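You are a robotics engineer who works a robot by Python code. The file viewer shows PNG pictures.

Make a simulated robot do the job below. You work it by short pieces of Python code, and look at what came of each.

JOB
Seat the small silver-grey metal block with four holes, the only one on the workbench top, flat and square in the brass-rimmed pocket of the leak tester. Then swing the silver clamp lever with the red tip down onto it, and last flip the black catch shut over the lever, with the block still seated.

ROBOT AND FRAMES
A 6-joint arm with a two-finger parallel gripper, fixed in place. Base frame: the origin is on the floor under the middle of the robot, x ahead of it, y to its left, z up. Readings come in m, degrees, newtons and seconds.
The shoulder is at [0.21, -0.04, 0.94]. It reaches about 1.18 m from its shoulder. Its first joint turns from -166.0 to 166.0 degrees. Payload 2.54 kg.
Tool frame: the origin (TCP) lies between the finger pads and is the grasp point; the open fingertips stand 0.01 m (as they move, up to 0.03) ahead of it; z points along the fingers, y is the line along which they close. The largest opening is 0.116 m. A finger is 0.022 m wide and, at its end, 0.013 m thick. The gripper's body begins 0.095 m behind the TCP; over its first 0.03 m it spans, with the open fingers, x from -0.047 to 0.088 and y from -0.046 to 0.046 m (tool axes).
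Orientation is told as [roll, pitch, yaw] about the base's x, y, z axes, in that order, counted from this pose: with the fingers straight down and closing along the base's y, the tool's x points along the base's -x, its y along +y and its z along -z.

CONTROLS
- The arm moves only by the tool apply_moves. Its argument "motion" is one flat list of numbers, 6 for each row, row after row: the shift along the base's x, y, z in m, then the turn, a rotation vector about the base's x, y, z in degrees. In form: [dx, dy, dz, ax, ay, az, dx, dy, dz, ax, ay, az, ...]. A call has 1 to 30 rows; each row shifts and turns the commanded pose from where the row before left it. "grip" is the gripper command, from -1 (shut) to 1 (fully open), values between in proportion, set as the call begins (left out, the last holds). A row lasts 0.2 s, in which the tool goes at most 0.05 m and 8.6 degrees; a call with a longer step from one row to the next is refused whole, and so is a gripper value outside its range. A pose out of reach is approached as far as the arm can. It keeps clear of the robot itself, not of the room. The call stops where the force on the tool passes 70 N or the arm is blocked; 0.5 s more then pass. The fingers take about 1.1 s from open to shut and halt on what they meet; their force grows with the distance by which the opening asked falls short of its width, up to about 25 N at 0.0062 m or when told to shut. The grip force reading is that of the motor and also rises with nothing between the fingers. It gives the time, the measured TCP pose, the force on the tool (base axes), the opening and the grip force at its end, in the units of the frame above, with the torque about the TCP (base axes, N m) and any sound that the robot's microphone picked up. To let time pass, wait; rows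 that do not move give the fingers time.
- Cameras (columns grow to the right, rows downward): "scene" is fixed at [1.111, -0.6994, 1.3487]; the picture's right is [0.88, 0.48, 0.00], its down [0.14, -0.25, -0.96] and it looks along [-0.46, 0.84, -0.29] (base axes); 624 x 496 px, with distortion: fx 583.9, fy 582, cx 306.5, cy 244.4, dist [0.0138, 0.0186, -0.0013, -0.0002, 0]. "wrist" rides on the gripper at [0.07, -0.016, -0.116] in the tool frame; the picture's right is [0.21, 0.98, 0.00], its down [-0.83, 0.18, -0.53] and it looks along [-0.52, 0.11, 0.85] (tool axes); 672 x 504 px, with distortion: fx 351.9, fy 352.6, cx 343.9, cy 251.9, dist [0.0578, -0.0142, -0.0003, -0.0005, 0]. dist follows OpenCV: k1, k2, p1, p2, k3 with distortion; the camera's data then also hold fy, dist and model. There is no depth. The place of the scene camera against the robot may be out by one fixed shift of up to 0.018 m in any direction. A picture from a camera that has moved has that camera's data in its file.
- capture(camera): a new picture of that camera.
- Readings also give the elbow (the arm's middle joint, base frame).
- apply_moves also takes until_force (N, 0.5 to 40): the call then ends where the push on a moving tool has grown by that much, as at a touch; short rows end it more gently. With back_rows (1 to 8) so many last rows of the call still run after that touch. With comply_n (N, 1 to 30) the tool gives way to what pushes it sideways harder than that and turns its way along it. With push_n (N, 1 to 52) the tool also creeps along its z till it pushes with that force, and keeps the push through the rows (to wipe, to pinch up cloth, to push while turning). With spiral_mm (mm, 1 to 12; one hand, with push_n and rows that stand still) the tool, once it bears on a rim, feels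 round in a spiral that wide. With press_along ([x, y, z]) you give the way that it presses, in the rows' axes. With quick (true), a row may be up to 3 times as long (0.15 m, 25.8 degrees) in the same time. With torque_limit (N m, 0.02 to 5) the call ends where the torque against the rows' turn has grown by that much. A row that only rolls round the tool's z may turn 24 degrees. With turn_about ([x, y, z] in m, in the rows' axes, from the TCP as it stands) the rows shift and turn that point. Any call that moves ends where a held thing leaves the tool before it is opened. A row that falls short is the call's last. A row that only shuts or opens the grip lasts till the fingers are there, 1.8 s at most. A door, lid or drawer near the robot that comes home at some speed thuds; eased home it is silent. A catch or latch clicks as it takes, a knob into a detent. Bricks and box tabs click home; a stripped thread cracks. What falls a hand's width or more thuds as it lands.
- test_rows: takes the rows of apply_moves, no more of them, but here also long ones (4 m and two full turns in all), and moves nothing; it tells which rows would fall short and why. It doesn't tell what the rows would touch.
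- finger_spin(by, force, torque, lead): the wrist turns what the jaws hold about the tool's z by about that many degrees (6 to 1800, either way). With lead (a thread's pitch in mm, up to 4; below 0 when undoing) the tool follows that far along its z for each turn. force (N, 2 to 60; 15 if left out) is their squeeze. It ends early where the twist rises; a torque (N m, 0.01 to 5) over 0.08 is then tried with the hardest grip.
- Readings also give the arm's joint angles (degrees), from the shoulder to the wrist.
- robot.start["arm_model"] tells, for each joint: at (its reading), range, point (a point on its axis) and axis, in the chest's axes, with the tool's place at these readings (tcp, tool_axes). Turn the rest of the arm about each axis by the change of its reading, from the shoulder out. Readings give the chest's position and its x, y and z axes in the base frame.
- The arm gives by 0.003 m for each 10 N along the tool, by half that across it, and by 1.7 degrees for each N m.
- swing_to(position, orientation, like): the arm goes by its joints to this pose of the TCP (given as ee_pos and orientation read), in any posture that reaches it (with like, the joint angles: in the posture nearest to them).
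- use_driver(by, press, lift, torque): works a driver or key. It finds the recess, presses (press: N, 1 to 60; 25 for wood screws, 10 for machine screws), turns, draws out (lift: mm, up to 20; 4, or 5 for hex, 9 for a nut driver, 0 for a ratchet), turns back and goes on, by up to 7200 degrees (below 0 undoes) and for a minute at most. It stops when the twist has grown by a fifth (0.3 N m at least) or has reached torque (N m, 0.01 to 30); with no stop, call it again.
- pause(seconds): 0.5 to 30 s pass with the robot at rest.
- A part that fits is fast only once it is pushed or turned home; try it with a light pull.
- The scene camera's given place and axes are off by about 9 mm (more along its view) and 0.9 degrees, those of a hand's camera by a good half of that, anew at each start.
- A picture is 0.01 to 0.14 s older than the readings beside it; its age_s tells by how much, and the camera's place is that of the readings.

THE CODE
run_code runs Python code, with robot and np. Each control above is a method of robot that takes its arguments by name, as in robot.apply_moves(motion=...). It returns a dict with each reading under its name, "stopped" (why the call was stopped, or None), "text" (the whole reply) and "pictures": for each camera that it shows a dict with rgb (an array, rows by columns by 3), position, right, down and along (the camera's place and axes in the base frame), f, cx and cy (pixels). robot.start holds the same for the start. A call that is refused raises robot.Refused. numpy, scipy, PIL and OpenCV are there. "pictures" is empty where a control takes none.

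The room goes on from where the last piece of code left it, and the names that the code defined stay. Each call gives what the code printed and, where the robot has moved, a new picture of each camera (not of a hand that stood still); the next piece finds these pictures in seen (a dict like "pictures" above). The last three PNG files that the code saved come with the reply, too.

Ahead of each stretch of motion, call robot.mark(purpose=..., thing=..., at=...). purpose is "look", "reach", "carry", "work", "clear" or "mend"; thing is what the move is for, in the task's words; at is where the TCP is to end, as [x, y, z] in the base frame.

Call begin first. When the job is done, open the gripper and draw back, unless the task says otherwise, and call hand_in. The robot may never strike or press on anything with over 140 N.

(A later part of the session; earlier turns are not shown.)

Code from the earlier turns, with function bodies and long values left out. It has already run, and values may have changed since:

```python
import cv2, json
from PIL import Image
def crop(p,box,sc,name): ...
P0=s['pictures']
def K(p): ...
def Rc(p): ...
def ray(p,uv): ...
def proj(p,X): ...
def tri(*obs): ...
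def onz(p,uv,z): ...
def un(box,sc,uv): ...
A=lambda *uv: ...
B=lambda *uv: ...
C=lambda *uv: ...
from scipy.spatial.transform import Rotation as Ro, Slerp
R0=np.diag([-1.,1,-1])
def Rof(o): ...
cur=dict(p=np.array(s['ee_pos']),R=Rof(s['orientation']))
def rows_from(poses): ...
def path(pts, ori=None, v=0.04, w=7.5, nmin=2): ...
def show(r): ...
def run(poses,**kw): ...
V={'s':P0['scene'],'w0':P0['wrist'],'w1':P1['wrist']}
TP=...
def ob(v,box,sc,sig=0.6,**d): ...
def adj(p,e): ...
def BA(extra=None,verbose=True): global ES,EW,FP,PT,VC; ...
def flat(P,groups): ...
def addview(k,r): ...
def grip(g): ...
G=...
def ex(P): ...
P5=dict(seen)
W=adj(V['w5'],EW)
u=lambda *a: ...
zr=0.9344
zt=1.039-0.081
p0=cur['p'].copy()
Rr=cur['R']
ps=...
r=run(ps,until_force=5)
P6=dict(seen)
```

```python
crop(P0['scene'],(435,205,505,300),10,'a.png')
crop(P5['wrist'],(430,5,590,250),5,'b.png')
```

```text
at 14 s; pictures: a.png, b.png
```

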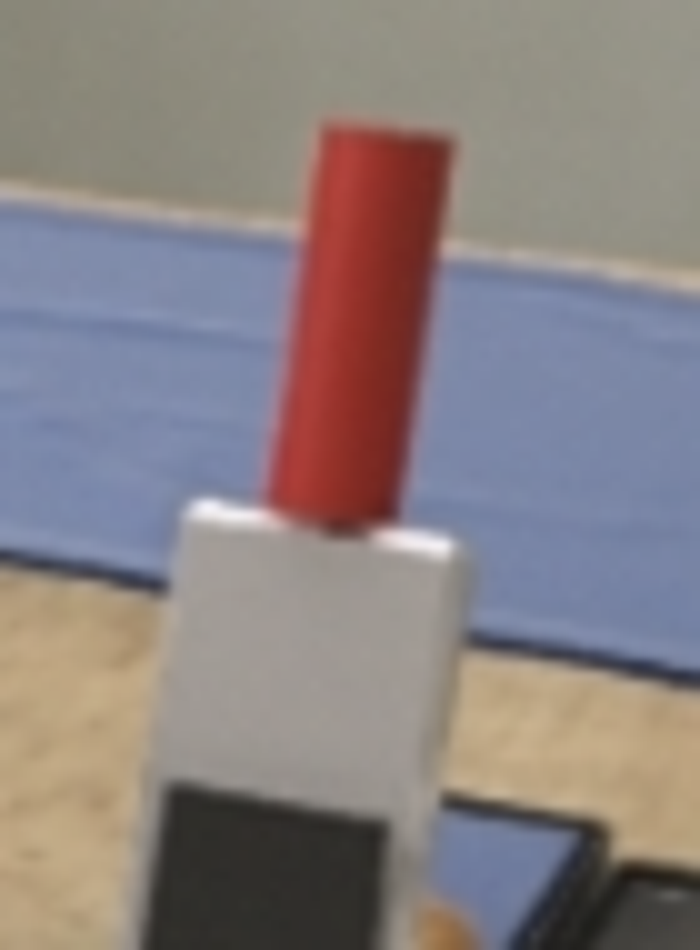

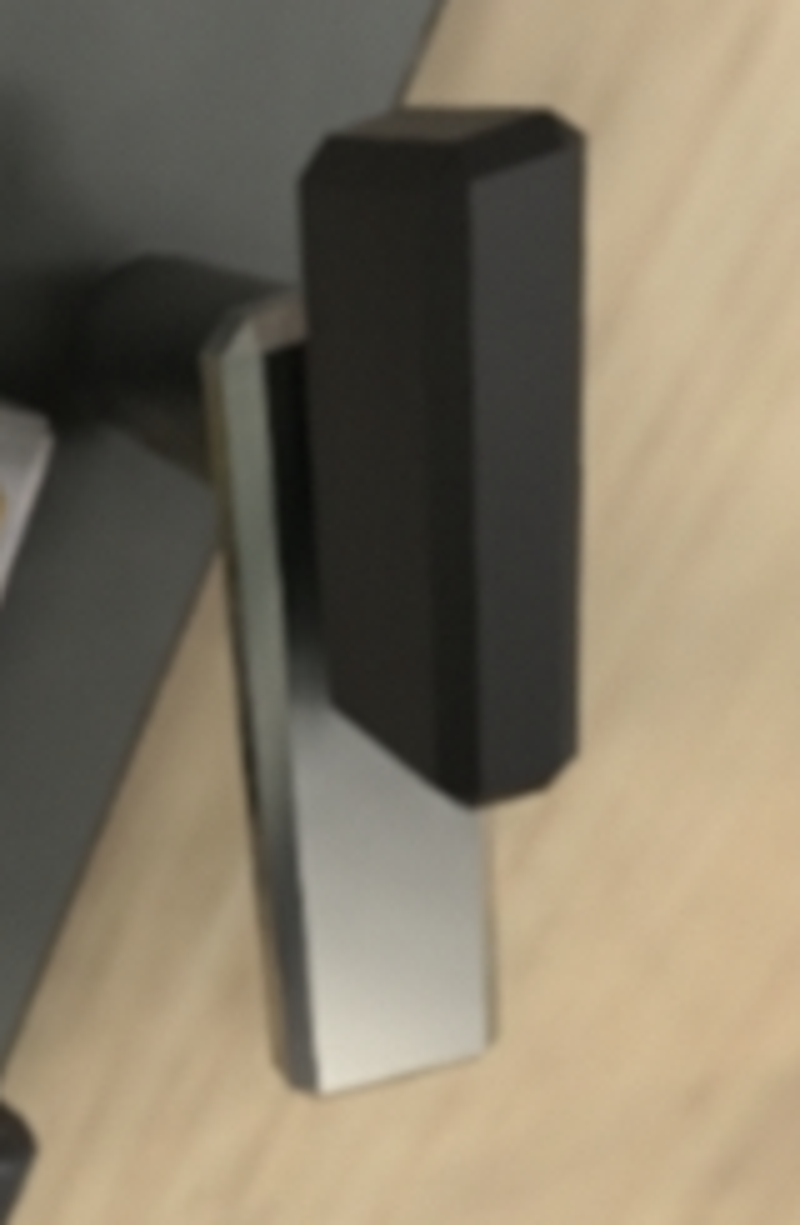

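```python
ob('w5',(260,40),5,0.9,in_d=(290,336),br_d=(218,155),br_a=(853,312),br_b=(555,1215),nest_a=(905,252),nest_d=(190,65),st_b=(738,178),st_c=(435,100))
ob('w5',(430,5),5,0.8,wg1=(470,182),wg2=(570,148),wg3=(572,760),wg4=(478,790),tg_b=(310,1097),tg_a=(497,1045))
ob('w6',(430,5),5,0.8,wg1=(582,152),wg2=(698,113),wg3=(678,798),wg4=(574,833),tg_b=(362,1153),tg_a=(567,1098),nest_a=(82,428))
ob('w4',(275,15),6,0.9,wg1=(935,122),wg2=(1005,100),wg3=(1060,540),wg4=(1000,562))
ob('s',(370,330),8,0.9,wg1=(146,472),wg2=(178,470),wg3=(113,348),wg4=(146,348),B1=(511,643),B2=(543,585),B3=(575,531),B4=(606,479))
ob('w6',(0,0),1,0.6,B1=(338,152),B2=(329.2,193.6),B3=(321.2,230.2),B4=(314.6,262.4),br_d=(299.5,69.5),br_a=(436,104),nest_d=(293,50.5),st_d=(353,17),st_a=(421.5,36))
ob('w6',(235,270),5,0.7,br_b=(680,122),plate2=(722,437),pd_a=(134,836),pd_b=(484,878),lv_a=(222,305),lv_b=(542,356),up_a=(113,437),up_b=(603,515))
ob('s',(370,310),8,0.7,lv_a=(745,505),lv_b=(545,462),up_a=(808,432))
ob('s',(370,330),8,0.7,up_b=(512,200))
ob('w1',(0,0),5,1.2,up_b=(195,1355))
G+=[(['wg1','wg2','wg3','wg4'],.0003)]
BA(ex,False)
for n in PT:
    if n[:2] in('wg','tg','B1','B2','B3','B4','lv','up','pd','pi','br','ne','k1','h1','st'): print(n,PT[n])
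S=VC['s']
def onx(p,uv,x):
    o,d=ray(p,uv);return o+d*(x-o[0])/d[0]
for n,uv in dict(top=(390,128),base=(333,520)).items(): print(n,onx(S,un((435,205),10,uv),0.9645))
print('pin2',onx(S,un((370,330),8,(830,315)),0.995))
print('post',onz(S,un((370,330),8,(128,853)),0.913),onz(VC['w6'],un((430,5),5,(185,335)),0.913))
```

```text
rms 0.5530260665934086 EW [ 0.0019  0.0017  0.0004 -0.0013 -0.0015 -0.0018] ES [ 0.0087  0.0058 -0.0186 -0.0131  0.0018 -0.0052] FP [0.0109 0.0299 0.0002] [0.0002 0.0032 0.0003]
B1 [ 0.9719 -0.0965  0.9464]
B2 [ 0.9718 -0.0787  0.9466]
B3 [ 0.9717 -0.0606  0.9463]
B4 [ 0.9715 -0.0426  0.946 ]
br_a [ 0.9375 -0.1198  0.9339]
br_b [ 0.9372 -0.0209  0.934 ]
br_c [ 0.9927 -0.0197  0.9341]
br_d [ 0.9921 -0.1196  0.9341]
h1 [ 0.747  -0.1768  0.9159]
k1 [ 0.7401 -0.081   0.8979]
lv_a [ 0.9821 -0.0006  0.9521]
lv_b [0.9477 0.0012 0.9501]
nest_a [ 0.9334 -0.1247  0.9268]
nest_b [ 0.9336 -0.0153  0.9268]
nest_d [ 0.9961 -0.1246  0.9266]
pd_a [0.9797 0.0121 0.9999]
pd_b [0.9499 0.0121 0.9997]
pd_c [0.9497 0.0313 1.064 ]
pd_d [0.9795 0.0309 1.0644]
pin [0.9343 0.0079 0.9554]
st_a [ 0.9534 -0.1396  0.9483]
st_b [ 0.9531 -0.1284  0.9483]
st_c [ 0.9763 -0.1282  0.9484]
st_d [ 0.9763 -0.1395  0.9484]
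tg_a [ 0.8937 -0.0933  0.968 ]
tg_b [ 0.9065 -0.0861  0.9688]
up_a [0.9899 0.007  0.9643]
up_b [0.9398 0.007  0.9646]
wg1 [ 0.9348 -0.1447  0.9916]
wg2 [ 0.9308 -0.147   0.9917]
wg3 [ 0.9148 -0.1198  0.9918]
wg4 [ 0.919  -0.117   0.9918]
top [0.9645 0.0609 1.1513]
base [0.9645 0.0486 1.0994]
pin2 [0.995  0.0027 0.9598]
post [ 0.9241 -0.1289  0.913 ] [ 0.9238 -0.132   0.913 ]
at 14 s; pictures: none, as the robot has not moved
```

```python
HG=np.array([0.9647,0.0075,0.9555]);RG=0.184
def levpose(th,phi):
    R=Ro.from_euler('x',90-phi,degrees=True)*Rof([0,0,90.3]);z=(R.as_matrix()@R0)[:,2]
    g=HG+RG*np.array([0,-np.cos(np.radians(th)),np.sin(np.radians(th))])
    return g-0.019*z,R
pg,Rg=levpose(105.4,118)
cur['p']=np.array([0.9643,-0.0686,0.9686])
robot.mark(purpose='clear',thing='small silver-grey metal block',at=[0.9643,-0.0686,0.9686])
r=grip(-0.15)
ps=path([(0.9643,-0.072,1.11),(0.9645,-0.04,1.19),pg],Rg,v=0.035)
# keep the hand upright until the fingers are clear of the block
n=len(ps);rv=(Rg*cur['R'].inv()).as_rotvec()
ps=[(p,Ro.from_rotvec(rv*np.clip((i-2)/(n-3),0,1))*cur['R']) for i,(p,_) in enumerate(ps)]
for p,R in ps:
    M=R.as_matrix()@R0;print(p,'tip',p+M@[-0.011,0,0.03],'body',p+M@[-0.047,0,-0.095])
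print(robot.test_rows(motion=rows_from(ps))['text'])
robot.mark(purpose='reach',thing='silver clamp lever with the red tip',at=[float(x) for x in pg])
r=run(ps)
```

```text
{'stopped': None, 'time_s': 15.0, 'ee_pos': [0.965, -0.0685, 0.9678], 'orientation': [0.0, -0.2, 90.4], 'wrist_force': [0.4, 0.3, -1.0], 'mean force': [-0.03, -0.02, -0.38], 'wrist_torque': [-0.03, 0.03, 0.0], 'width': 0.049, 'grasp_force': 0.0, 'joint angles': [2.2, 37.0, 0.0, 101.8, 0.2, 89.9, -92.6], "joints allow a turn about the tool's z of": [260.0, -80.0]}
[ 0.9643 -0.0688  0.9844] tip [ 0.9643 -0.0577  0.9544] body [ 0.9638 -0.0222  1.0795]
[ 0.9643 -0.0683  1.0159] tip [ 0.9643 -0.0572  0.9859] body [ 0.9638 -0.0216  1.111 ]
[ 0.9643 -0.0659  1.0473] tip [ 0.9643 -0.0548  1.0173] body [ 0.9638 -0.0192  1.1425]
[ 0.9643 -0.0609  1.0784] tip [ 0.9643 -0.052   1.0478] body [ 0.9639 -0.0077  1.1701]
[ 0.9644 -0.0519  1.1086] tip [ 0.9644 -0.0451  1.0774] body [0.964  0.0077 1.1963]
[ 0.9644 -0.0363  1.1358] tip [ 0.9644 -0.0317  1.1042] body [0.9641 0.0293 1.2191]
[ 0.9645 -0.0114  1.1548] tip [ 0.9645 -0.0091  1.1229] body [0.9642 0.0598 1.2332]
[0.9646 0.0194 1.1601] tip [0.9646 0.0195 1.1281] body [0.9643 0.096  1.2333]
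[0.9647 0.0504 1.1547] tip [0.9646 0.0482 1.1228] body [0.9644 0.1319 1.2224]
[0.9647 0.0653 1.1497] tip [0.9646 0.0609 1.118 ] body [0.9645 0.1514 1.2115]
every row is in reach
{'stopped': None, 'time_s': 18.2, 'ee_pos': [0.9633, 0.0643, 1.1483], 'orientation': [0.2, 28.2, 90.5], 'wrist_force': [0.3, -0.3, -0.2], 'wrist_torque': [-0.02, 0.0, 0.02], 'width': 0.049, 'grasp_force': 0.0, 'joint angles': [-16.3, 42.6, 0.0, 75.5, -27.2, 97.6, -76.0], "joints allow a turn about the tool's z of": [240.0, -90.0]}
at 18 s; pictures: scene, wrist
```

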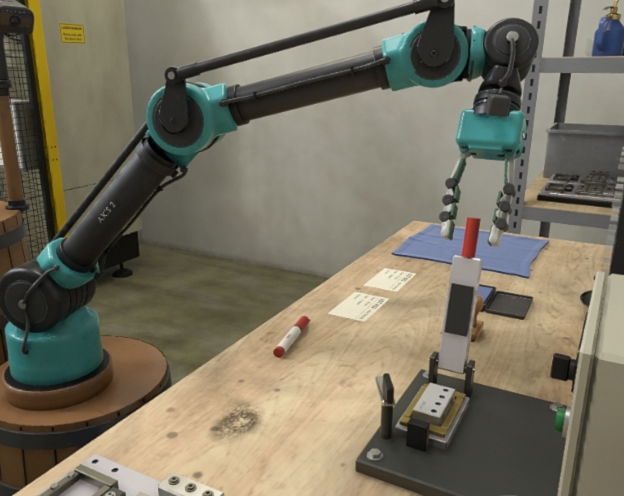

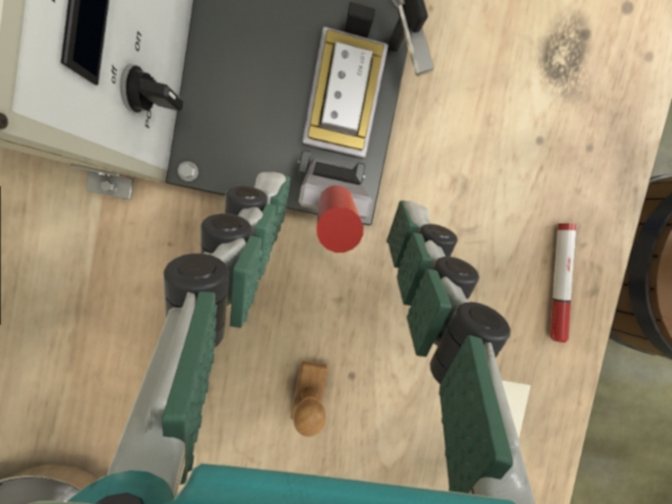

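```python
addview('w7',r);P7=dict(seen);W=adj(V['w7'],EW)
crop(P7['wrist'],(280,10,420,260),5,'a.png')
X,e=tri((W,(340,229.5)),(S,un((435,205),10,(390,128))));print(X,e,(X-TP['w7'][0])@TP['w7'][1])
print('tcp by cam',V['w7']['position']-TP['w7'][1]@[0.07,-0.0156,-0.1154],cur['p'])
print([proj(W,PT[n])[0] for n in('B1','B2','B3','B4')])
print('can base',onz(VC['w0'],(148,422),0.898),'thing',onz(VC['w0'],(90,385),0.898))
def arc(ths): return [levpose(t,68+(118-68)*t/105.4) for t in ths]
ths=[103,98,91,83,75,67,59,51,43,35,27,19,12,7,4]
print(robot.test_rows(motion=rows_from(arc(ths+[0])))['text'],arc([0])[0][0])
```

```text
w7 [ 0.0696 -0.0151 -0.1162]
[0.9645 0.0595 1.1517] [0.0003, 0.0003] [ 0.0058 -0.0011 -0.0007]
tcp by cam [0.9628 0.065  1.1488] [0.9647 0.0653 1.1497]
[array([344.5923,  54.038 ]), array([340.8743,  74.301 ]), array([337.0063,  94.8094]), array([333.4221, 114.957 ])]
can base [ 1.2233 -0.2703  0.898 ] thing [ 1.1065 -0.3821  0.898 ]
every row is in reach [ 0.9647 -0.1836  0.9731]
at 18 s; pictures: scene, wrist, a.png
```

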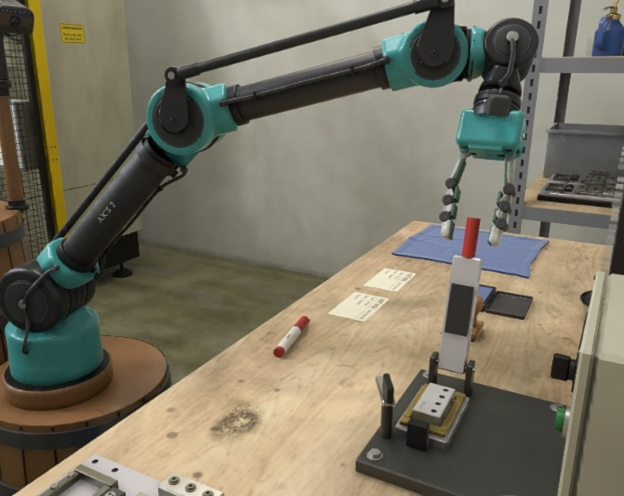

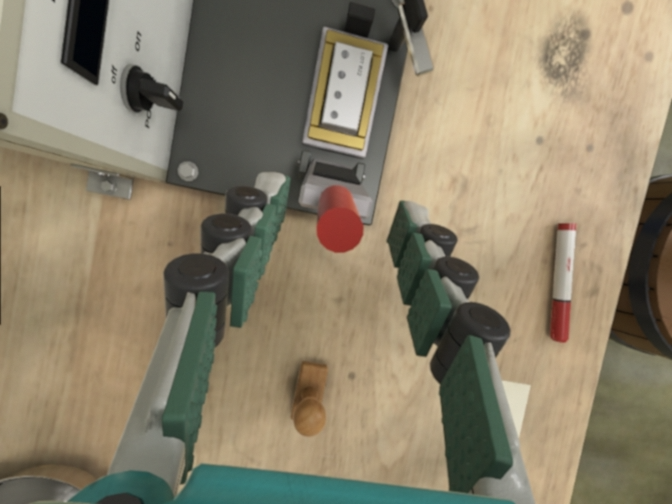

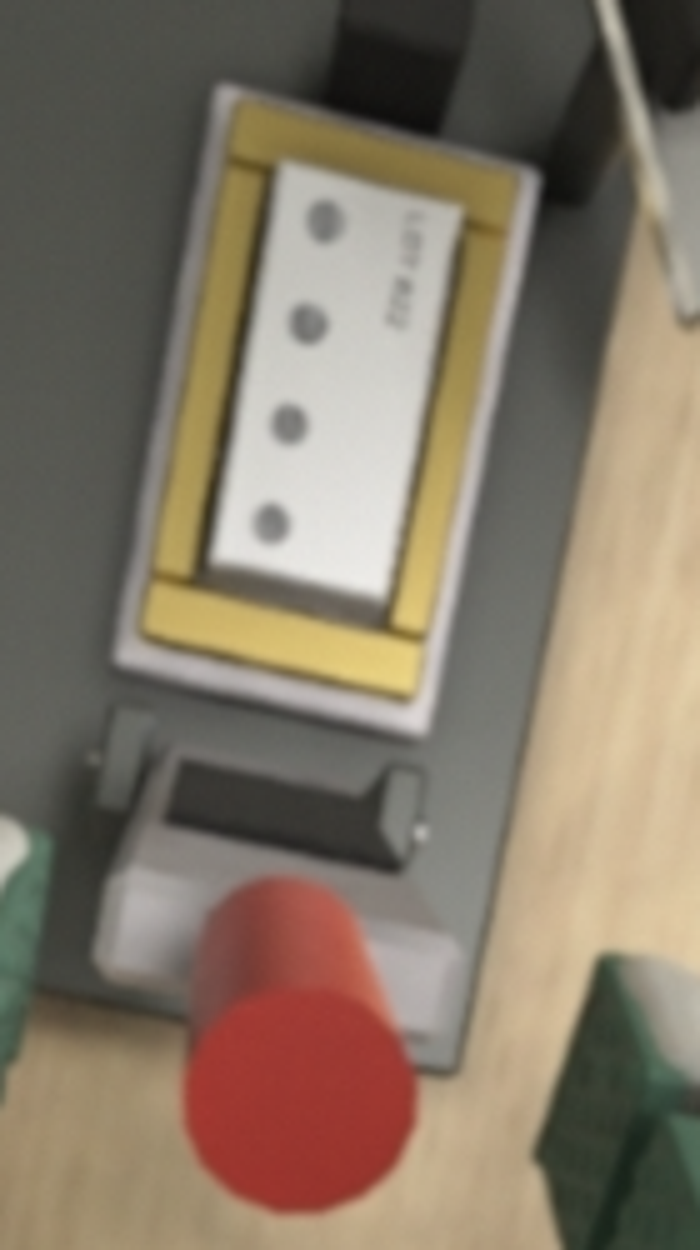

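```python
robot.mark(purpose='reach',thing='silver clamp lever with the red tip',at=[float(x) for x in pg])
q=cur['p']+[0.001,0,0]
r=run([(q,cur['R'])]*3,grip=-0.77)
```

```text
{'stopped': None, 'time_s': 19.7, 'ee_pos': [0.9655, 0.0644, 1.1498], 'orientation': [0.4, 28.1, 90.5], 'wrist_force': [-2.5, 0.0, 0.2], 'mean force': [-1.37, 0.08, -0.07], 'wrist_torque': [0.03, -0.05, -0.03], 'width': 0.0179, 'grasp_force': 14.7, 'joint angles': [-16.3, 43.1, 0.0, 75.1, -27.2, 97.7, -76.0], "joints allow a turn about the tool's z of": [240.0, -90.0]}
at 20 s; pictures: scene, wrist
```

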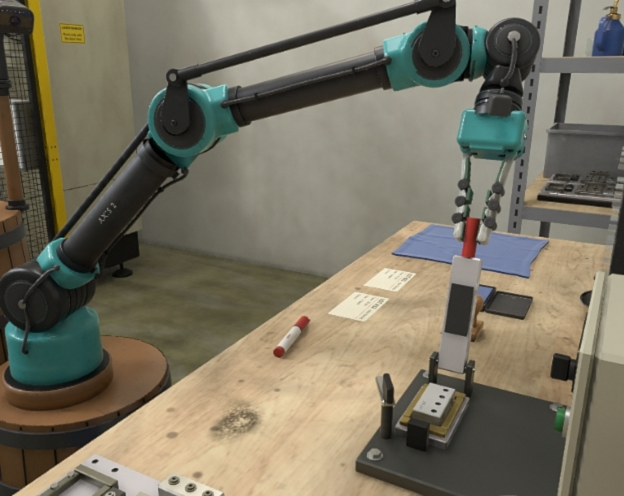

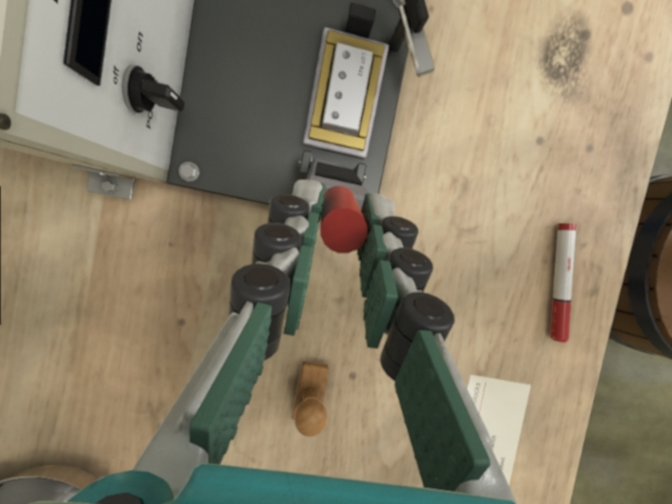

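```python
HG[0]=0.9652
robot.mark(purpose='work',thing='silver clamp lever with the red tip',at=[0.965,-0.1836,0.973])
r=run(arc([103,99,93,86,79,72,65,58,51,44,37,30,23,17,13]))
print(r['text'])
```

```text
{'stopped': None, 'time_s': 23.2, 'ee_pos': [0.9647, -0.1747, 1.0143], 'orientation': [-0.2, -16.5, 90.7], 'wrist_force': [-1.3, 14.3, -3.6], 'wrist_torque': [0.36, -0.03, -0.11], 'width': 0.0179, 'grasp_force': 15.3, 'joint angles': [15.2, 40.2, 0.0, 94.3, 15.9, 94.2, -105.2], "joints allow a turn about the tool's z of": [270.0, -60.0]}
time_s: 23.2
ee_pos: [0.9647, -0.1747, 1.0143]
orientation: [-0.2, -16.5, 90.7]
wrist_force: [-1.3, 14.3, -3.6]
wrist_torque: [0.36, -0.03, -0.11]
width: 0.0179
grasp_force: 15.3
joint angles: [15.2, 40.2, 0.0, 94.3, 15.9, 94.2, -105.2]
elbow: [0.4855, -0.1127, 1.2808]
joints allow a turn about the tool's z of: [270.0, -60.0]
chest position: [0.2108, -0.0016, 0.9398]
chest axes: [[1.0, 0.0001, -0.0011], [-0.0001, 1.0, -0.0002], [0.0011, 0.0002, 1.0]]
at 23 s; pictures: scene, wrist
```

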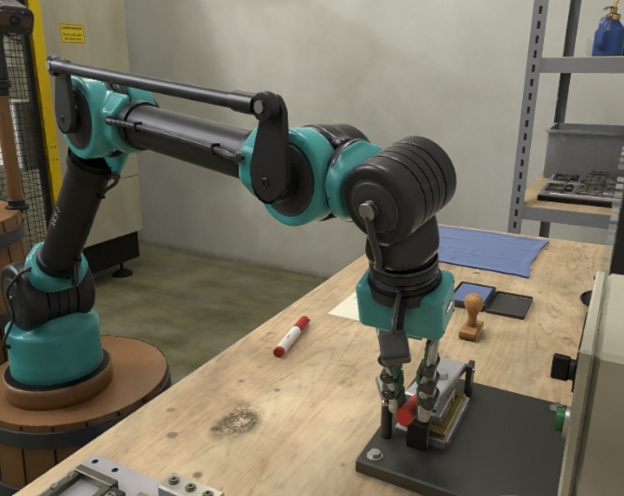

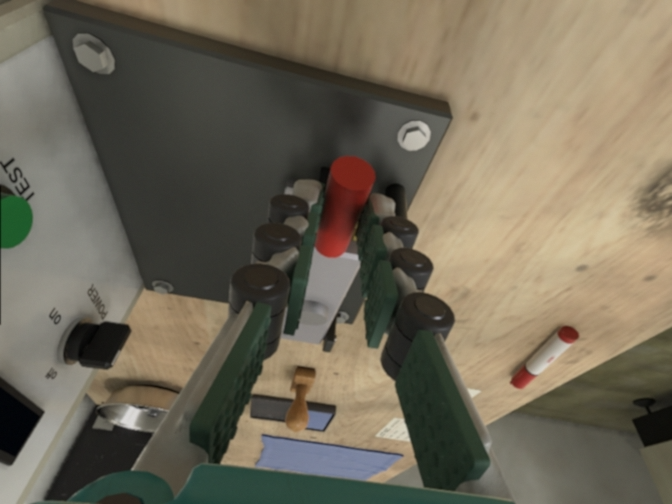

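```python
RG=0.181
robot.mark(purpose='work',thing='silver clamp lever with the red tip',at=[float(x) for x in levpose(0,62)[0]])
r=run([levpose(t,61.5+t) for t in (10,7,4.5,3.5)])
f=np.array(r['wrist_force'])
if np.linalg.norm(f)<12:
    r=run([levpose(t,61.5+t) for t in (2.5,1.6,0.9,0.3,-0.2,-0.7,-1.2,-1.7)],until_force=7)
    print(r['text'])
```

```text
{'stopped': None, 'time_s': 24.4, 'ee_pos': [0.9649, -0.1808, 0.9825], 'orientation': [-0.2, -25.3, 90.7], 'wrist_force': [-1.6, 7.8, -2.5], 'wrist_torque': [0.1, 0.0, 0.03], 'width': 0.0179, 'grasp_force': 15.2, 'joint angles': [18.0, 42.9, 0.0, 98.8, 24.2, 97.6, -107.0], "joints allow a turn about the tool's z of": [280.0, -60.0], 'heard': 'thud'}
{'stopped': "stopped in row 2: the force on the tool changed by as much as was asked; the commanded pose now lies on the row's line, as far along as the tool got", 'time_s': 25.4, 'ee_pos': [0.9649, -0.1813, 0.9829], 'orientation': [-0.4, -26.1, 90.8], 'wrist_force': [-0.7, 6.2, -0.7], 'wrist_torque': [0.17, -0.02, -0.05], 'width': 0.0179, 'grasp_force': 14.3, 'joint angles': [18.3, 43.0, 0.0, 98.9, 25.0, 97.9, -107.2], "joints allow a turn about the tool's z of": [280.0, -60.0], 'stopped in row 2': "the force on the tool changed by as much as was asked; the commanded pose now lies on the row's line, as far along as the tool got"}
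time_s: 25.4
ee_pos: [0.9649, -0.1813, 0.9829]
orientation: [-0.4, -26.1, 90.8]
wrist_force: [-0.7, 6.2, -0.7]
wrist_torque: [0.17, -0.02, -0.05]
width: 0.0179
grasp_force: 14.3
joint angles: [18.3, 43.0, 0.0, 98.9, 25.0, 97.9, -107.2]
elbow: [0.4991, -0.1338, 1.2669]
joints allow a turn about the tool's z of: [280.0, -60.0]
chest position: [0.2115, 0.0005, 0.9396]
chest axes: [[1.0, -0.0001, -0.0011], [0.0001, 1.0, 0.0006], [0.0011, -0.0006, 1.0]]
stopped in row 2: the force on the tool changed by as much as was asked; the commanded pose now lies on the row's line, as far along as the tool got
at 25 s; pictures: scene, wrist
```

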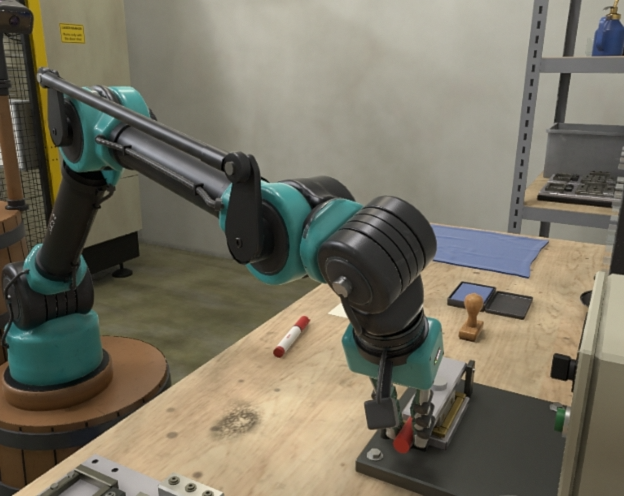

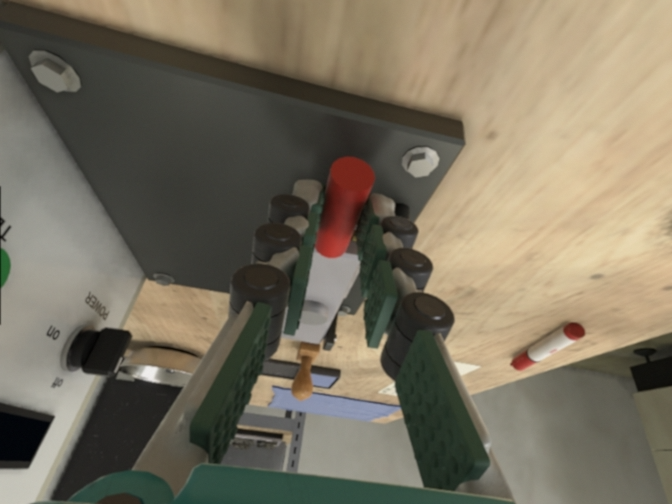

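```python
addview('w8',r);P8=dict(seen);W=adj(V['w8'],EW)
crop(P8['scene'],(360,340,490,470),8,'a.png')
crop(P8['wrist'],(260,130,450,360),5,'b.png')
print(onx(S,(401.5,444.5),0.9647),proj(S,HG+[0,-0.203,0]),proj(W,HG+[0,-0.203,0]))
```

```text
w8 [ 0.0714 -0.0152 -0.1155]
[ 0.9647 -0.1926  0.9564] [[400.9652 446.9019]] [[352.8749 169.6454]]
at 25 s; pictures: a.png, b.png
```

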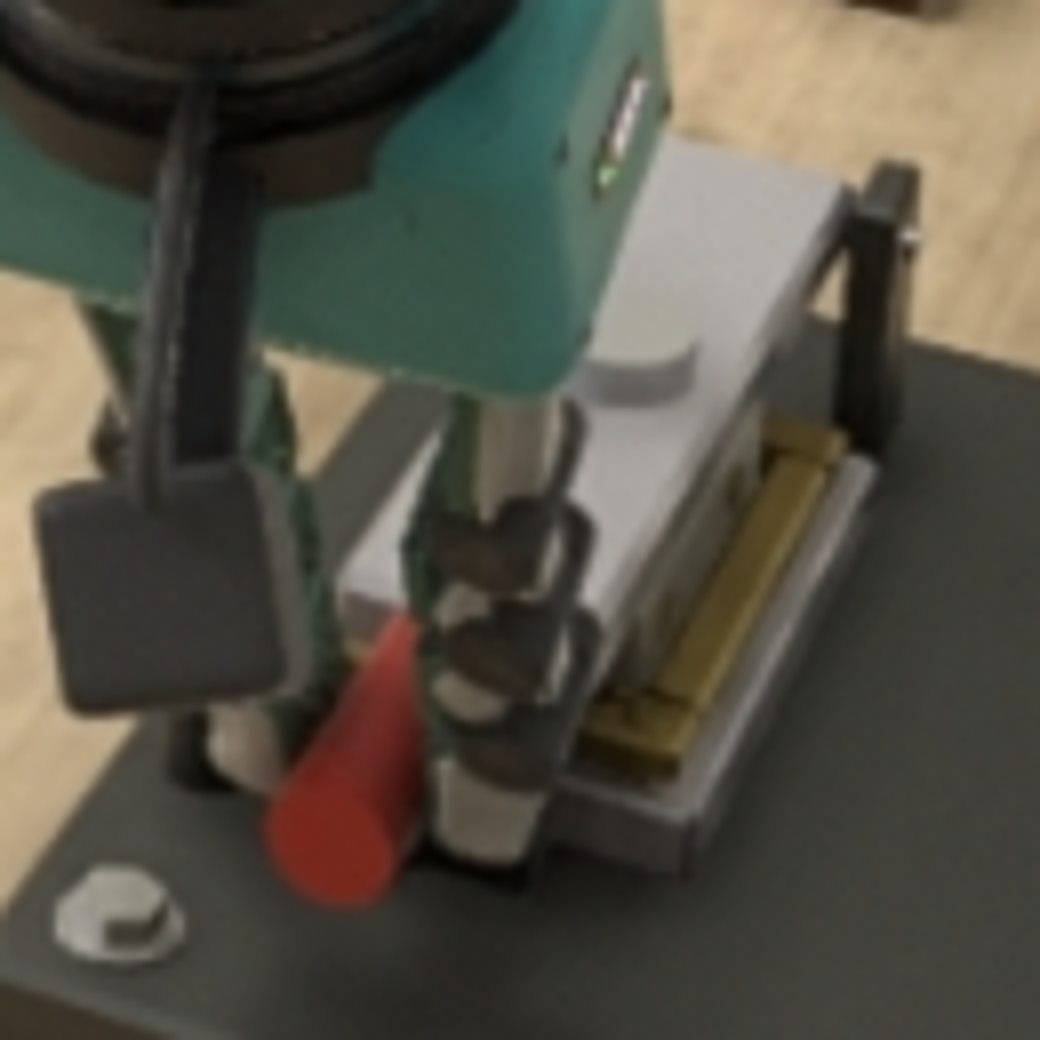

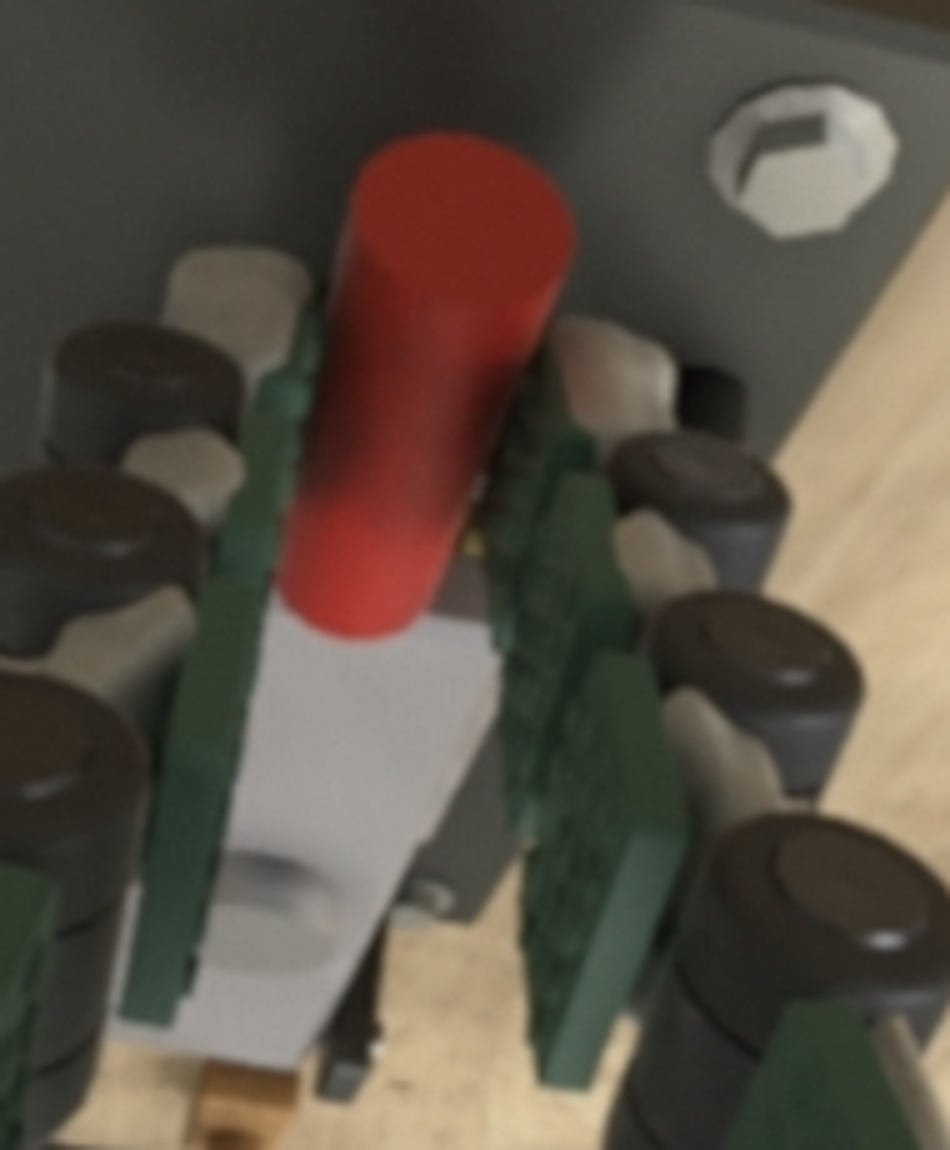

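```python
print('tip',tri((S,un((360,340),8,(335,842))),(W,un((260,130),5,(462,216)))))
print('bar corner',tri((S,un((360,340),8,(338,585))),(W,un((260,130),5,(510,622)))))
print('bar rear',onx(S,un((360,340),8,(843,185)),0.9835),'front',onx(S,un((360,340),8,(338,585)),0.9458))
print('bolt',tri((S,un((360,340),8,(120,893))),(W,un((260,130),5,(800,190)))))
wg=np.array([PT['wg%d'%i] for i in(1,2,3,4)]);c=wg.mean(0);d=(wg[2]+wg[3]-wg[0]-wg[1])/2
tg=(PT['tg_a']+PT['tg_b'])/2
print(c,np.linalg.norm(d),np.degrees(np.arctan2(d[1],d[0])),tg-c,np.degrees(np.arctan2((tg-c)[1],(tg-c)[0])))
im=cv2.resize(P0['scene']['rgb'][360:470,360:450],None,fx=10,fy=10,interpolation=cv2.INTER_CUBIC)
im2=cv2.resize(V['w1']['rgb'][40:200,0:120],None,fx=6,fy=6,interpolation=cv2.INTER_CUBIC)
for z in(0.913,0.964):
    X=[[c[0]+.007*np.cos(a),c[1]+.007*np.sin(a),z] for a in np.linspace(0,6.28,16)]
    for uv in proj(S,X): cv2.circle(im,(int((uv[0]-360+.5)*10),int((uv[1]-360+.5)*10)),2,(255,0,0),-1)
    for uv in proj(VC['w1'],X): cv2.circle(im2,(int((uv[0]+.5)*6),int((uv[1]-40+.5)*6)),2,(255,0,0),-1)
Image.fromarray(im).save('a.png');Image.fromarray(im2).save('b.png')
```

```text
tip (array([ 0.9658, -0.1971,  0.9592]), [0.0003, 0.0003])
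bar corner (array([ 0.949 , -0.1482,  0.9642]), [0.0008, 0.0008])
bar rear [0.9835 0.0022 0.9663] front [ 0.9458 -0.1387  0.9586]
bolt (array([ 0.9284, -0.1746,  0.9229]), [0.0005, 0.0005])
[ 0.9249 -0.1321  0.9917] 0.03174780755840332 120.1047267492696 [-0.0247  0.0424 -0.0233] 120.24665133254636
at 25 s; pictures: a.png, b.png
```

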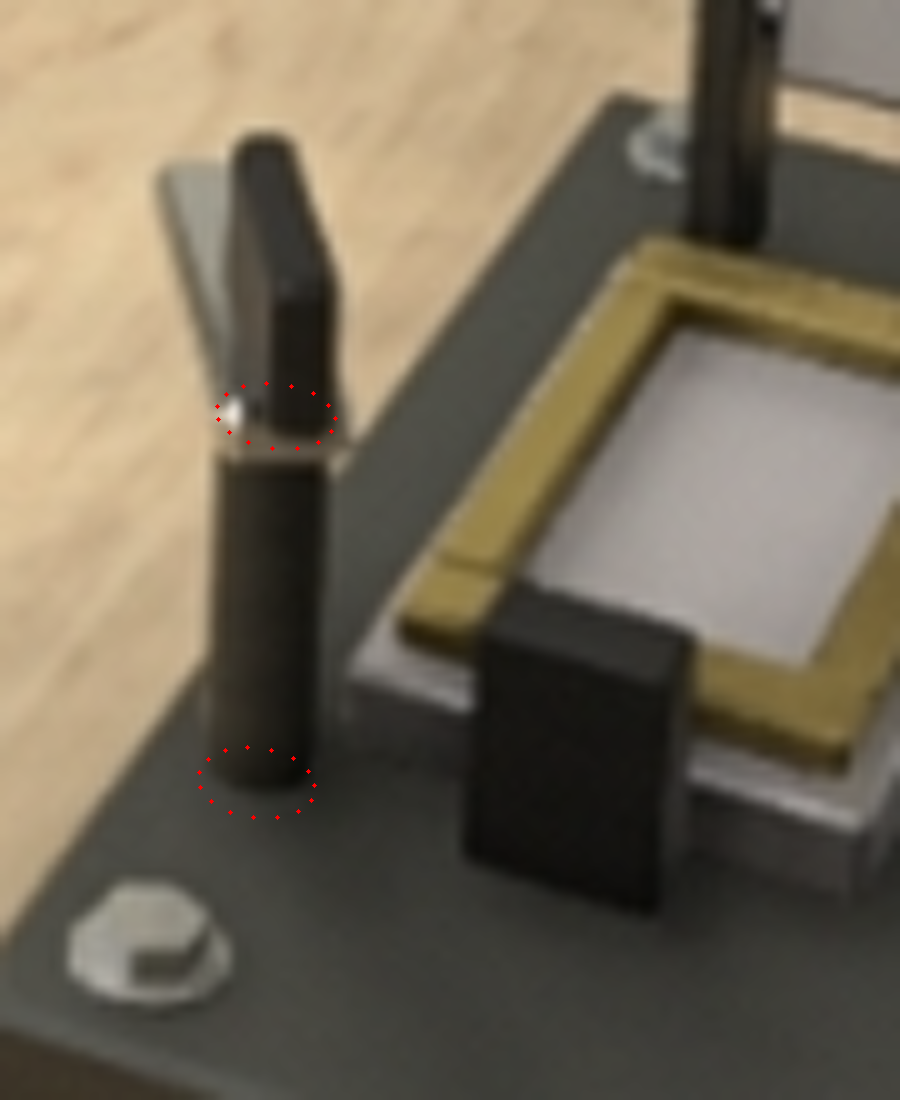

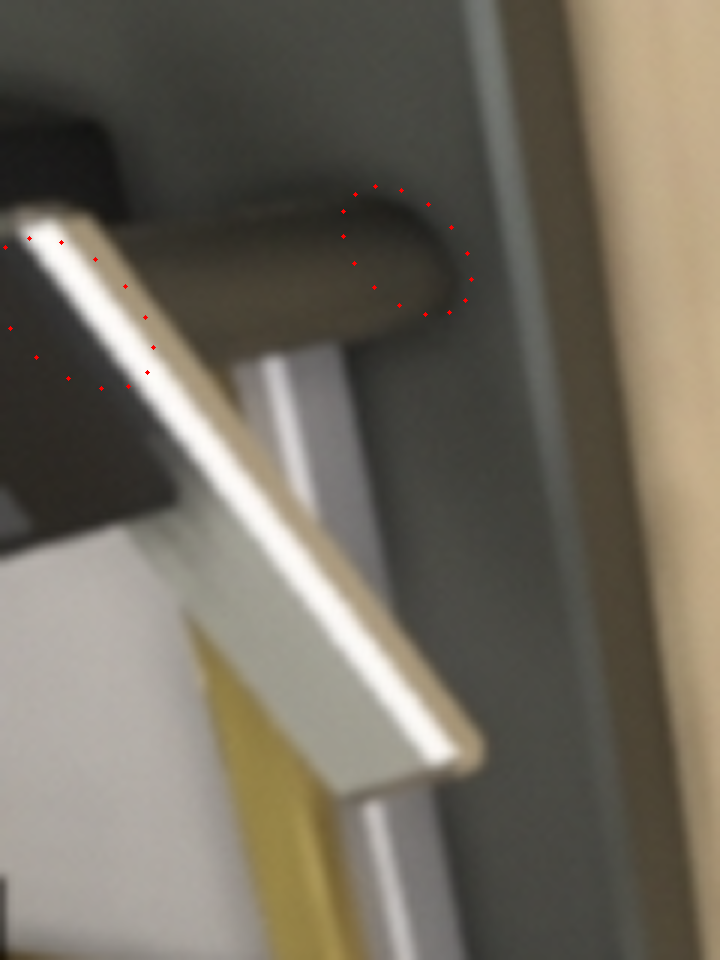

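```python
robot.mark(purpose='clear',thing='silver clamp lever with the red tip',at=[0.9649,-0.1813,0.9829])
r=grip(-0.43)
CP=np.array([0.9248,-0.1315,1.0045]);Rk=Rof([0,0,120.2])
ps=path([(0.966,-0.205,1.05),(0.935,-0.15,1.075),(0.9248,-0.1315,1.085),(0.9248,-0.1315,1.05),CP],Rk,v=0.018)
n=len(ps);rv=(Rk*cur['R'].inv()).as_rotvec()
ps=[(p,Ro.from_rotvec(rv*np.clip((i-1)/(n-4.5),0,1))*cur['R']) for i,(p,_) in enumerate(ps)]
def clear(p,R):
    M=R.as_matrix()@R0
    F=np.array([p+M@[x,sy*y,z] for x in(-.015,0,.015) for sy in(-1,1) for y in(.0165,.025,.034) for z in np.linspace(-.04,.03,12)])
    L=(F-[0.9249,-0.1321,0.98])@Ro.from_euler('z',120,degrees=True).as_matrix()
    return np.linalg.norm(np.maximum(abs(L)-[.018,.0045,.012],0),axis=1).min()
cl=[clear(*x) for x in ps];print(np.array(cl),np.array([p for p,_ in ps]))
print(np.linalg.norm(np.reshape(rows_from(ps),(-1,6))[:,3:],axis=1))
if min(cl)>0.006:
    robot.mark(purpose='reach',thing='black catch',at=[float(x) for x in CP])
    r=run(ps)
```

```text
{'stopped': None, 'time_s': 27.7, 'ee_pos': [0.9649, -0.1791, 0.9828], 'orientation': [0.0, -25.7, 90.5], 'wrist_force': [0.4, 0.4, 0.1], 'mean force': [0.41, 1.05, -0.41], 'wrist_torque': [-0.02, -0.02, 0.01], 'width': 0.0329, 'grasp_force': 0.0, 'joint angles': [18.0, 42.8, 0.0, 98.8, 24.6, 97.8, -106.8], "joints allow a turn about the tool's z of": [280.0, -60.0]}
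[0.0077 0.0102 0.0166 0.0269 0.0364 0.0426 0.0416 0.0286 0.0148 0.0117
 0.0117] [[ 0.9648 -0.1839  0.9914]
 [ 0.9633 -0.1864  1.0087]
 [ 0.9598 -0.1846  1.0259]
 [ 0.9543 -0.1785  1.0415]
 [ 0.9473 -0.1688  1.0545]
 [ 0.9392 -0.1561  1.0635]
 [ 0.9305 -0.1415  1.0633]
 [ 0.9261 -0.1338  1.0485]
 [ 0.925  -0.1319  1.031 ]
 [ 0.9248 -0.1315  1.0133]
 [ 0.9248 -0.1315  1.0045]]
[0.     0.     6.0295 6.0295 6.0295 6.0295 6.0295 6.0295 3.0148 0.
 0.    ]
{'stopped': None, 'time_s': 30.9, 'ee_pos': [0.9251, -0.1314, 1.0069], 'orientation': [0.1, 0.1, 119.8], 'wrist_force': [0.1, 0.7, 0.4], 'wrist_torque': [0.0, 0.02, -0.01], 'width': 0.0329, 'grasp_force': 0.1, 'joint angles': [7.2, 31.2, 0.0, 100.0, -0.1, 89.9, -127.0], "joints allow a turn about the tool's z of": [300.0, -40.0]}
at 31 s; pictures: scene, wrist
```

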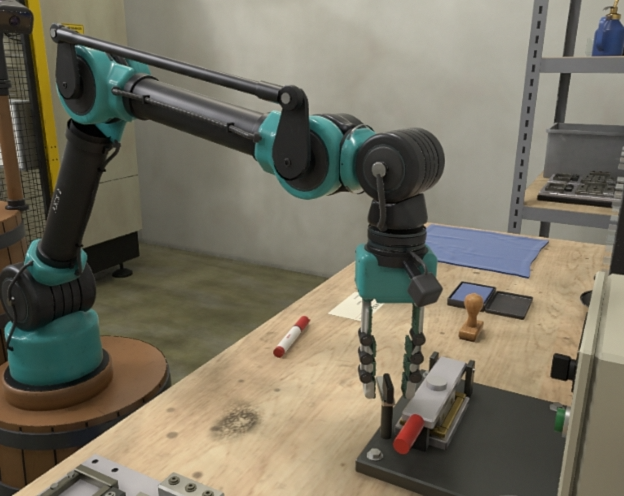

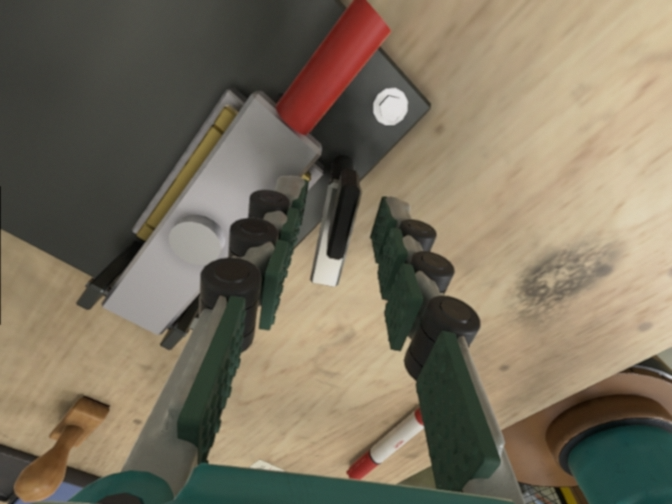

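```python
addview('w9',r);P9=dict(seen);W=adj(V['w9'],EW)
print('tcp by cam',V['w9']['position']-TP['w9'][1]@[0.07,-0.0156,-0.1154])
crop(P9['scene'],(350,340,490,470),8,'a.png')
crop(P9['wrist'],(80,60,420,360),4,'b.png')
```

```text
w9 [ 0.0687 -0.0158 -0.1131]
tcp by cam [ 0.9246 -0.1302  1.0046]
at 31 s; pictures: a.png, b.png
```

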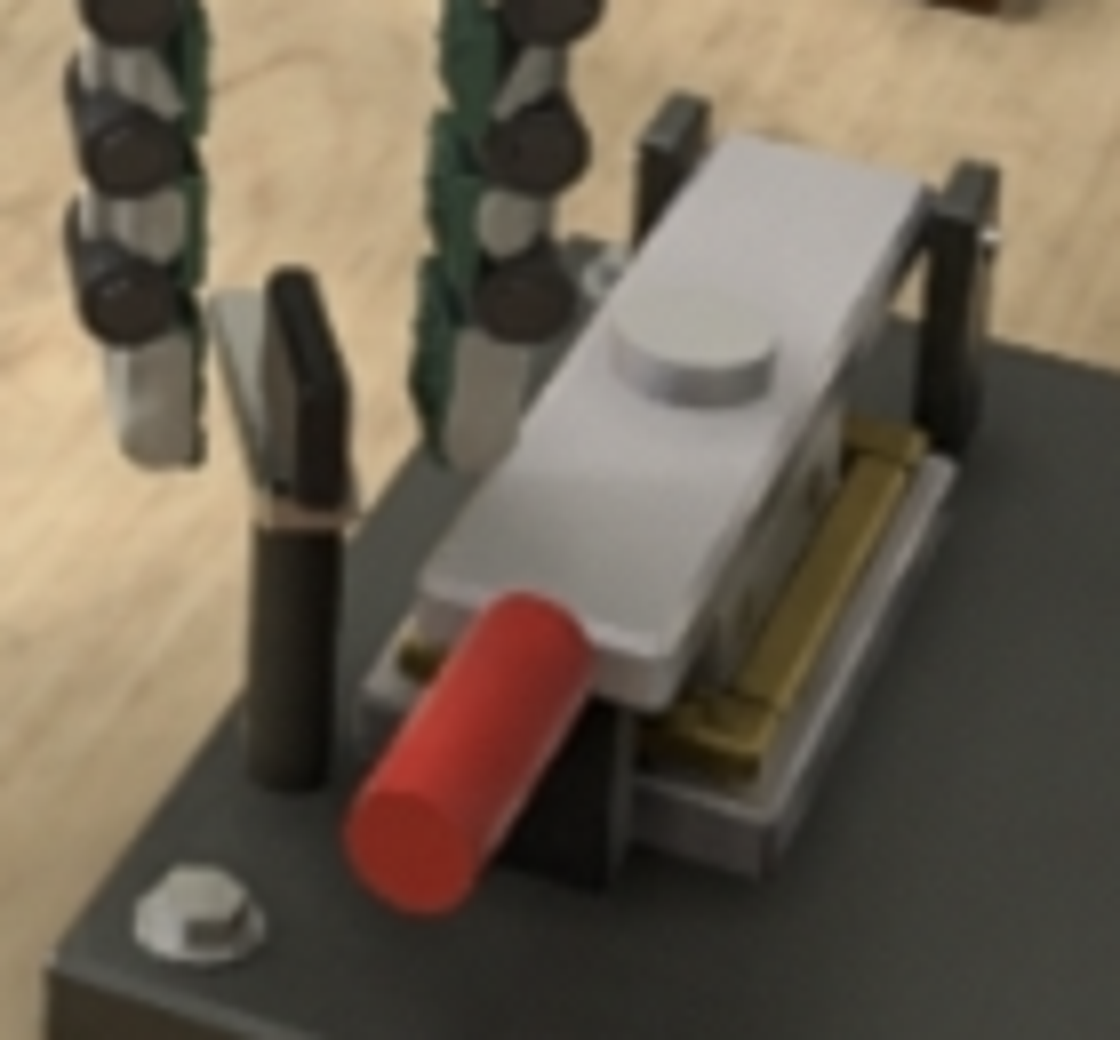

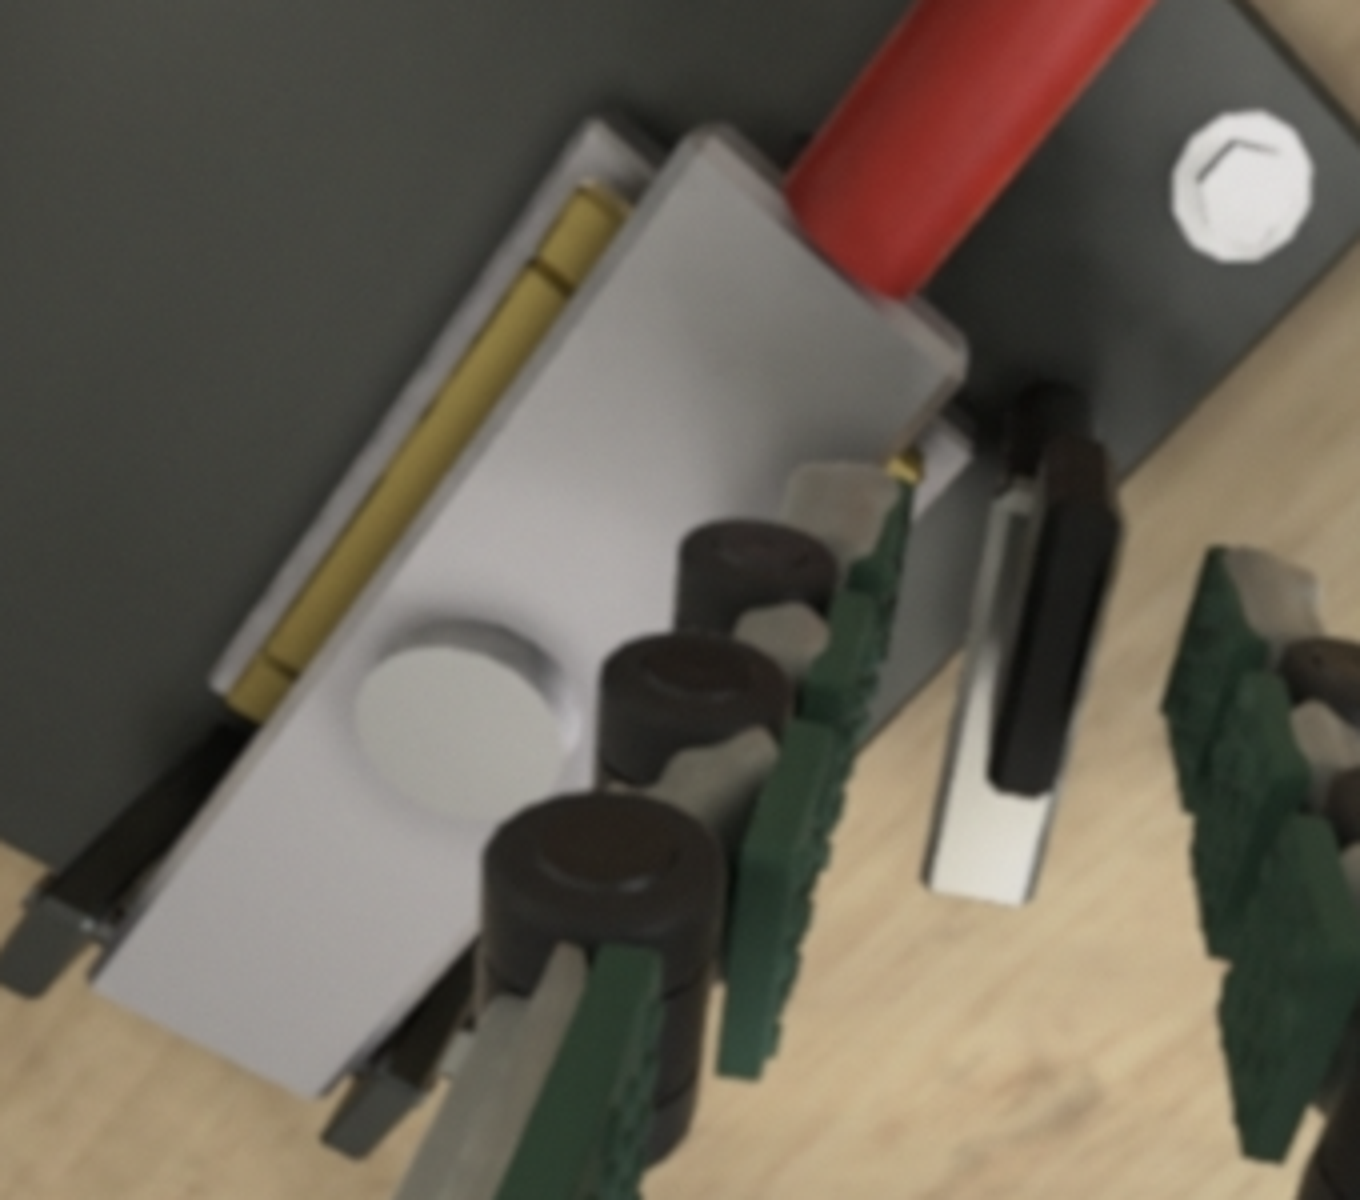

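```python
ob('s',(350,340),8,0.7,L1=(422,580),L2=(662,655),L3=(922,182),L4=(727,135),tg_a=(207,297))
ob('w9',(80,60),4,0.8,L1=(957,372),L2=(705,140),L3=(97,990),L4=(312,1099),nest_d=(592,117),nest_a=(975,455),br_d=(580,184),br_a=(921,472),tg_b=(925,888),tg_a=(1032,905),up_a=(40,950),up_b=(370,1115))
BA(ex,False)
for n in PT:
    if n[0]=='L' or n[:2] in('wg','tg','up','B1','B4'): print(n,PT[n])
W=VC['w9'];print(onz(W,un((80,60),4,(1080,510)),0.991),onz(W,un((80,60),4,(1022,793)),0.991))
```

```text
rms 0.5473358028292384 EW [ 0.0021  0.0017  0.0005 -0.0014 -0.0019 -0.0018] ES [ 0.0084  0.0055 -0.0179 -0.0136  0.0021 -0.0053] FP [0.0109 0.0299 0.0001] [0.0002 0.0032 0.0003]
B1 [ 0.9717 -0.0964  0.9464]
B4 [ 0.9713 -0.0425  0.946 ]
L1 [ 0.947  -0.1403  0.9609]
L2 [ 0.9818 -0.1407  0.96  ]
L3 [0.9806 0.0142 0.9603]
L4 [0.9476 0.0131 0.9612]
tg_a [ 0.8937 -0.0932  0.968 ]
tg_b [ 0.9065 -0.0861  0.9688]
up_a [0.9895 0.0078 0.9636]
up_b [0.9398 0.0068 0.9646]
wg1 [ 0.9347 -0.1446  0.9915]
wg2 [ 0.9306 -0.1468  0.9916]
wg3 [ 0.9146 -0.1196  0.9917]
wg4 [ 0.9189 -0.1169  0.9917]
[ 0.934  -0.1462  0.991 ] [ 0.9164 -0.1178  0.991 ]
at 31 s; pictures: none, as the robot has not moved
```

```python
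robot.mark(purpose='reach',thing='black catch',at=[float(x) for x in CP])
r=grip(-0.94)
if 0.005<r['width']<0.013 and np.linalg.norm(r['wrist_force'])<10:
    robot.mark(purpose='work',thing='black catch',at=[float(x) for x in CP])
    r=run([(CP,Rof([0,0,a])) for a in (115,105,92,78,64,50,37,26,17,10,5,2,0.2)],torque_limit=0.5)
    print(r['text'])
```

```text
{'stopped': None, 'time_s': 32.5, 'ee_pos': [0.9258, -0.1307, 1.0048], 'orientation': [0.2, 0.4, 119.8], 'wrist_force': [-1.8, -1.1, 0.2], 'mean force': [-1.3, -0.88, -0.2], 'wrist_torque': [0.02, 0.12, 0.03], 'width': 0.0078, 'grasp_force': 15.0, 'joint angles': [7.0, 31.2, 0.0, 100.1, -0.5, 90.0, -126.8], "joints allow a turn about the tool's z of": [300.0, -40.0]}
{'stopped': None, 'time_s': 35.4, 'ee_pos': [0.9261, -0.133, 1.0042], 'orientation': [0.1, 0.1, -0.1], 'wrist_force': [3.5, -1.3, -0.3], 'wrist_torque': [-0.05, -0.12, 0.23], 'width': 0.0078, 'grasp_force': 14.7, 'joint angles': [7.3, 31.4, 0.0, 100.0, 0.1, 90.0, -7.2], "joints allow a turn about the tool's z of": [180.0, -160.0]}
time_s: 35.4
ee_pos: [0.9261, -0.133, 1.0042]
orientation: [0.1, 0.1, -0.1]
wrist_force: [3.5, -1.3, -0.3]
wrist_torque: [-0.05, -0.12, 0.23]
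width: 0.0078
grasp_force: 14.7
joint angles: [7.3, 31.4, 0.0, 100.0, 0.1, 90.0, -7.2]
elbow: [0.4385, -0.0714, 1.3193]
joints allow a turn about the tool's z of: [180.0, -160.0]
chest position: [0.2116, 0.0005, 0.9396]
chest axes: [[1.0, 0.0, -0.0012], [0.0, 1.0, 0.0007], [0.0012, -0.0007, 1.0]]
at 35 s; pictures: scene, wrist
```

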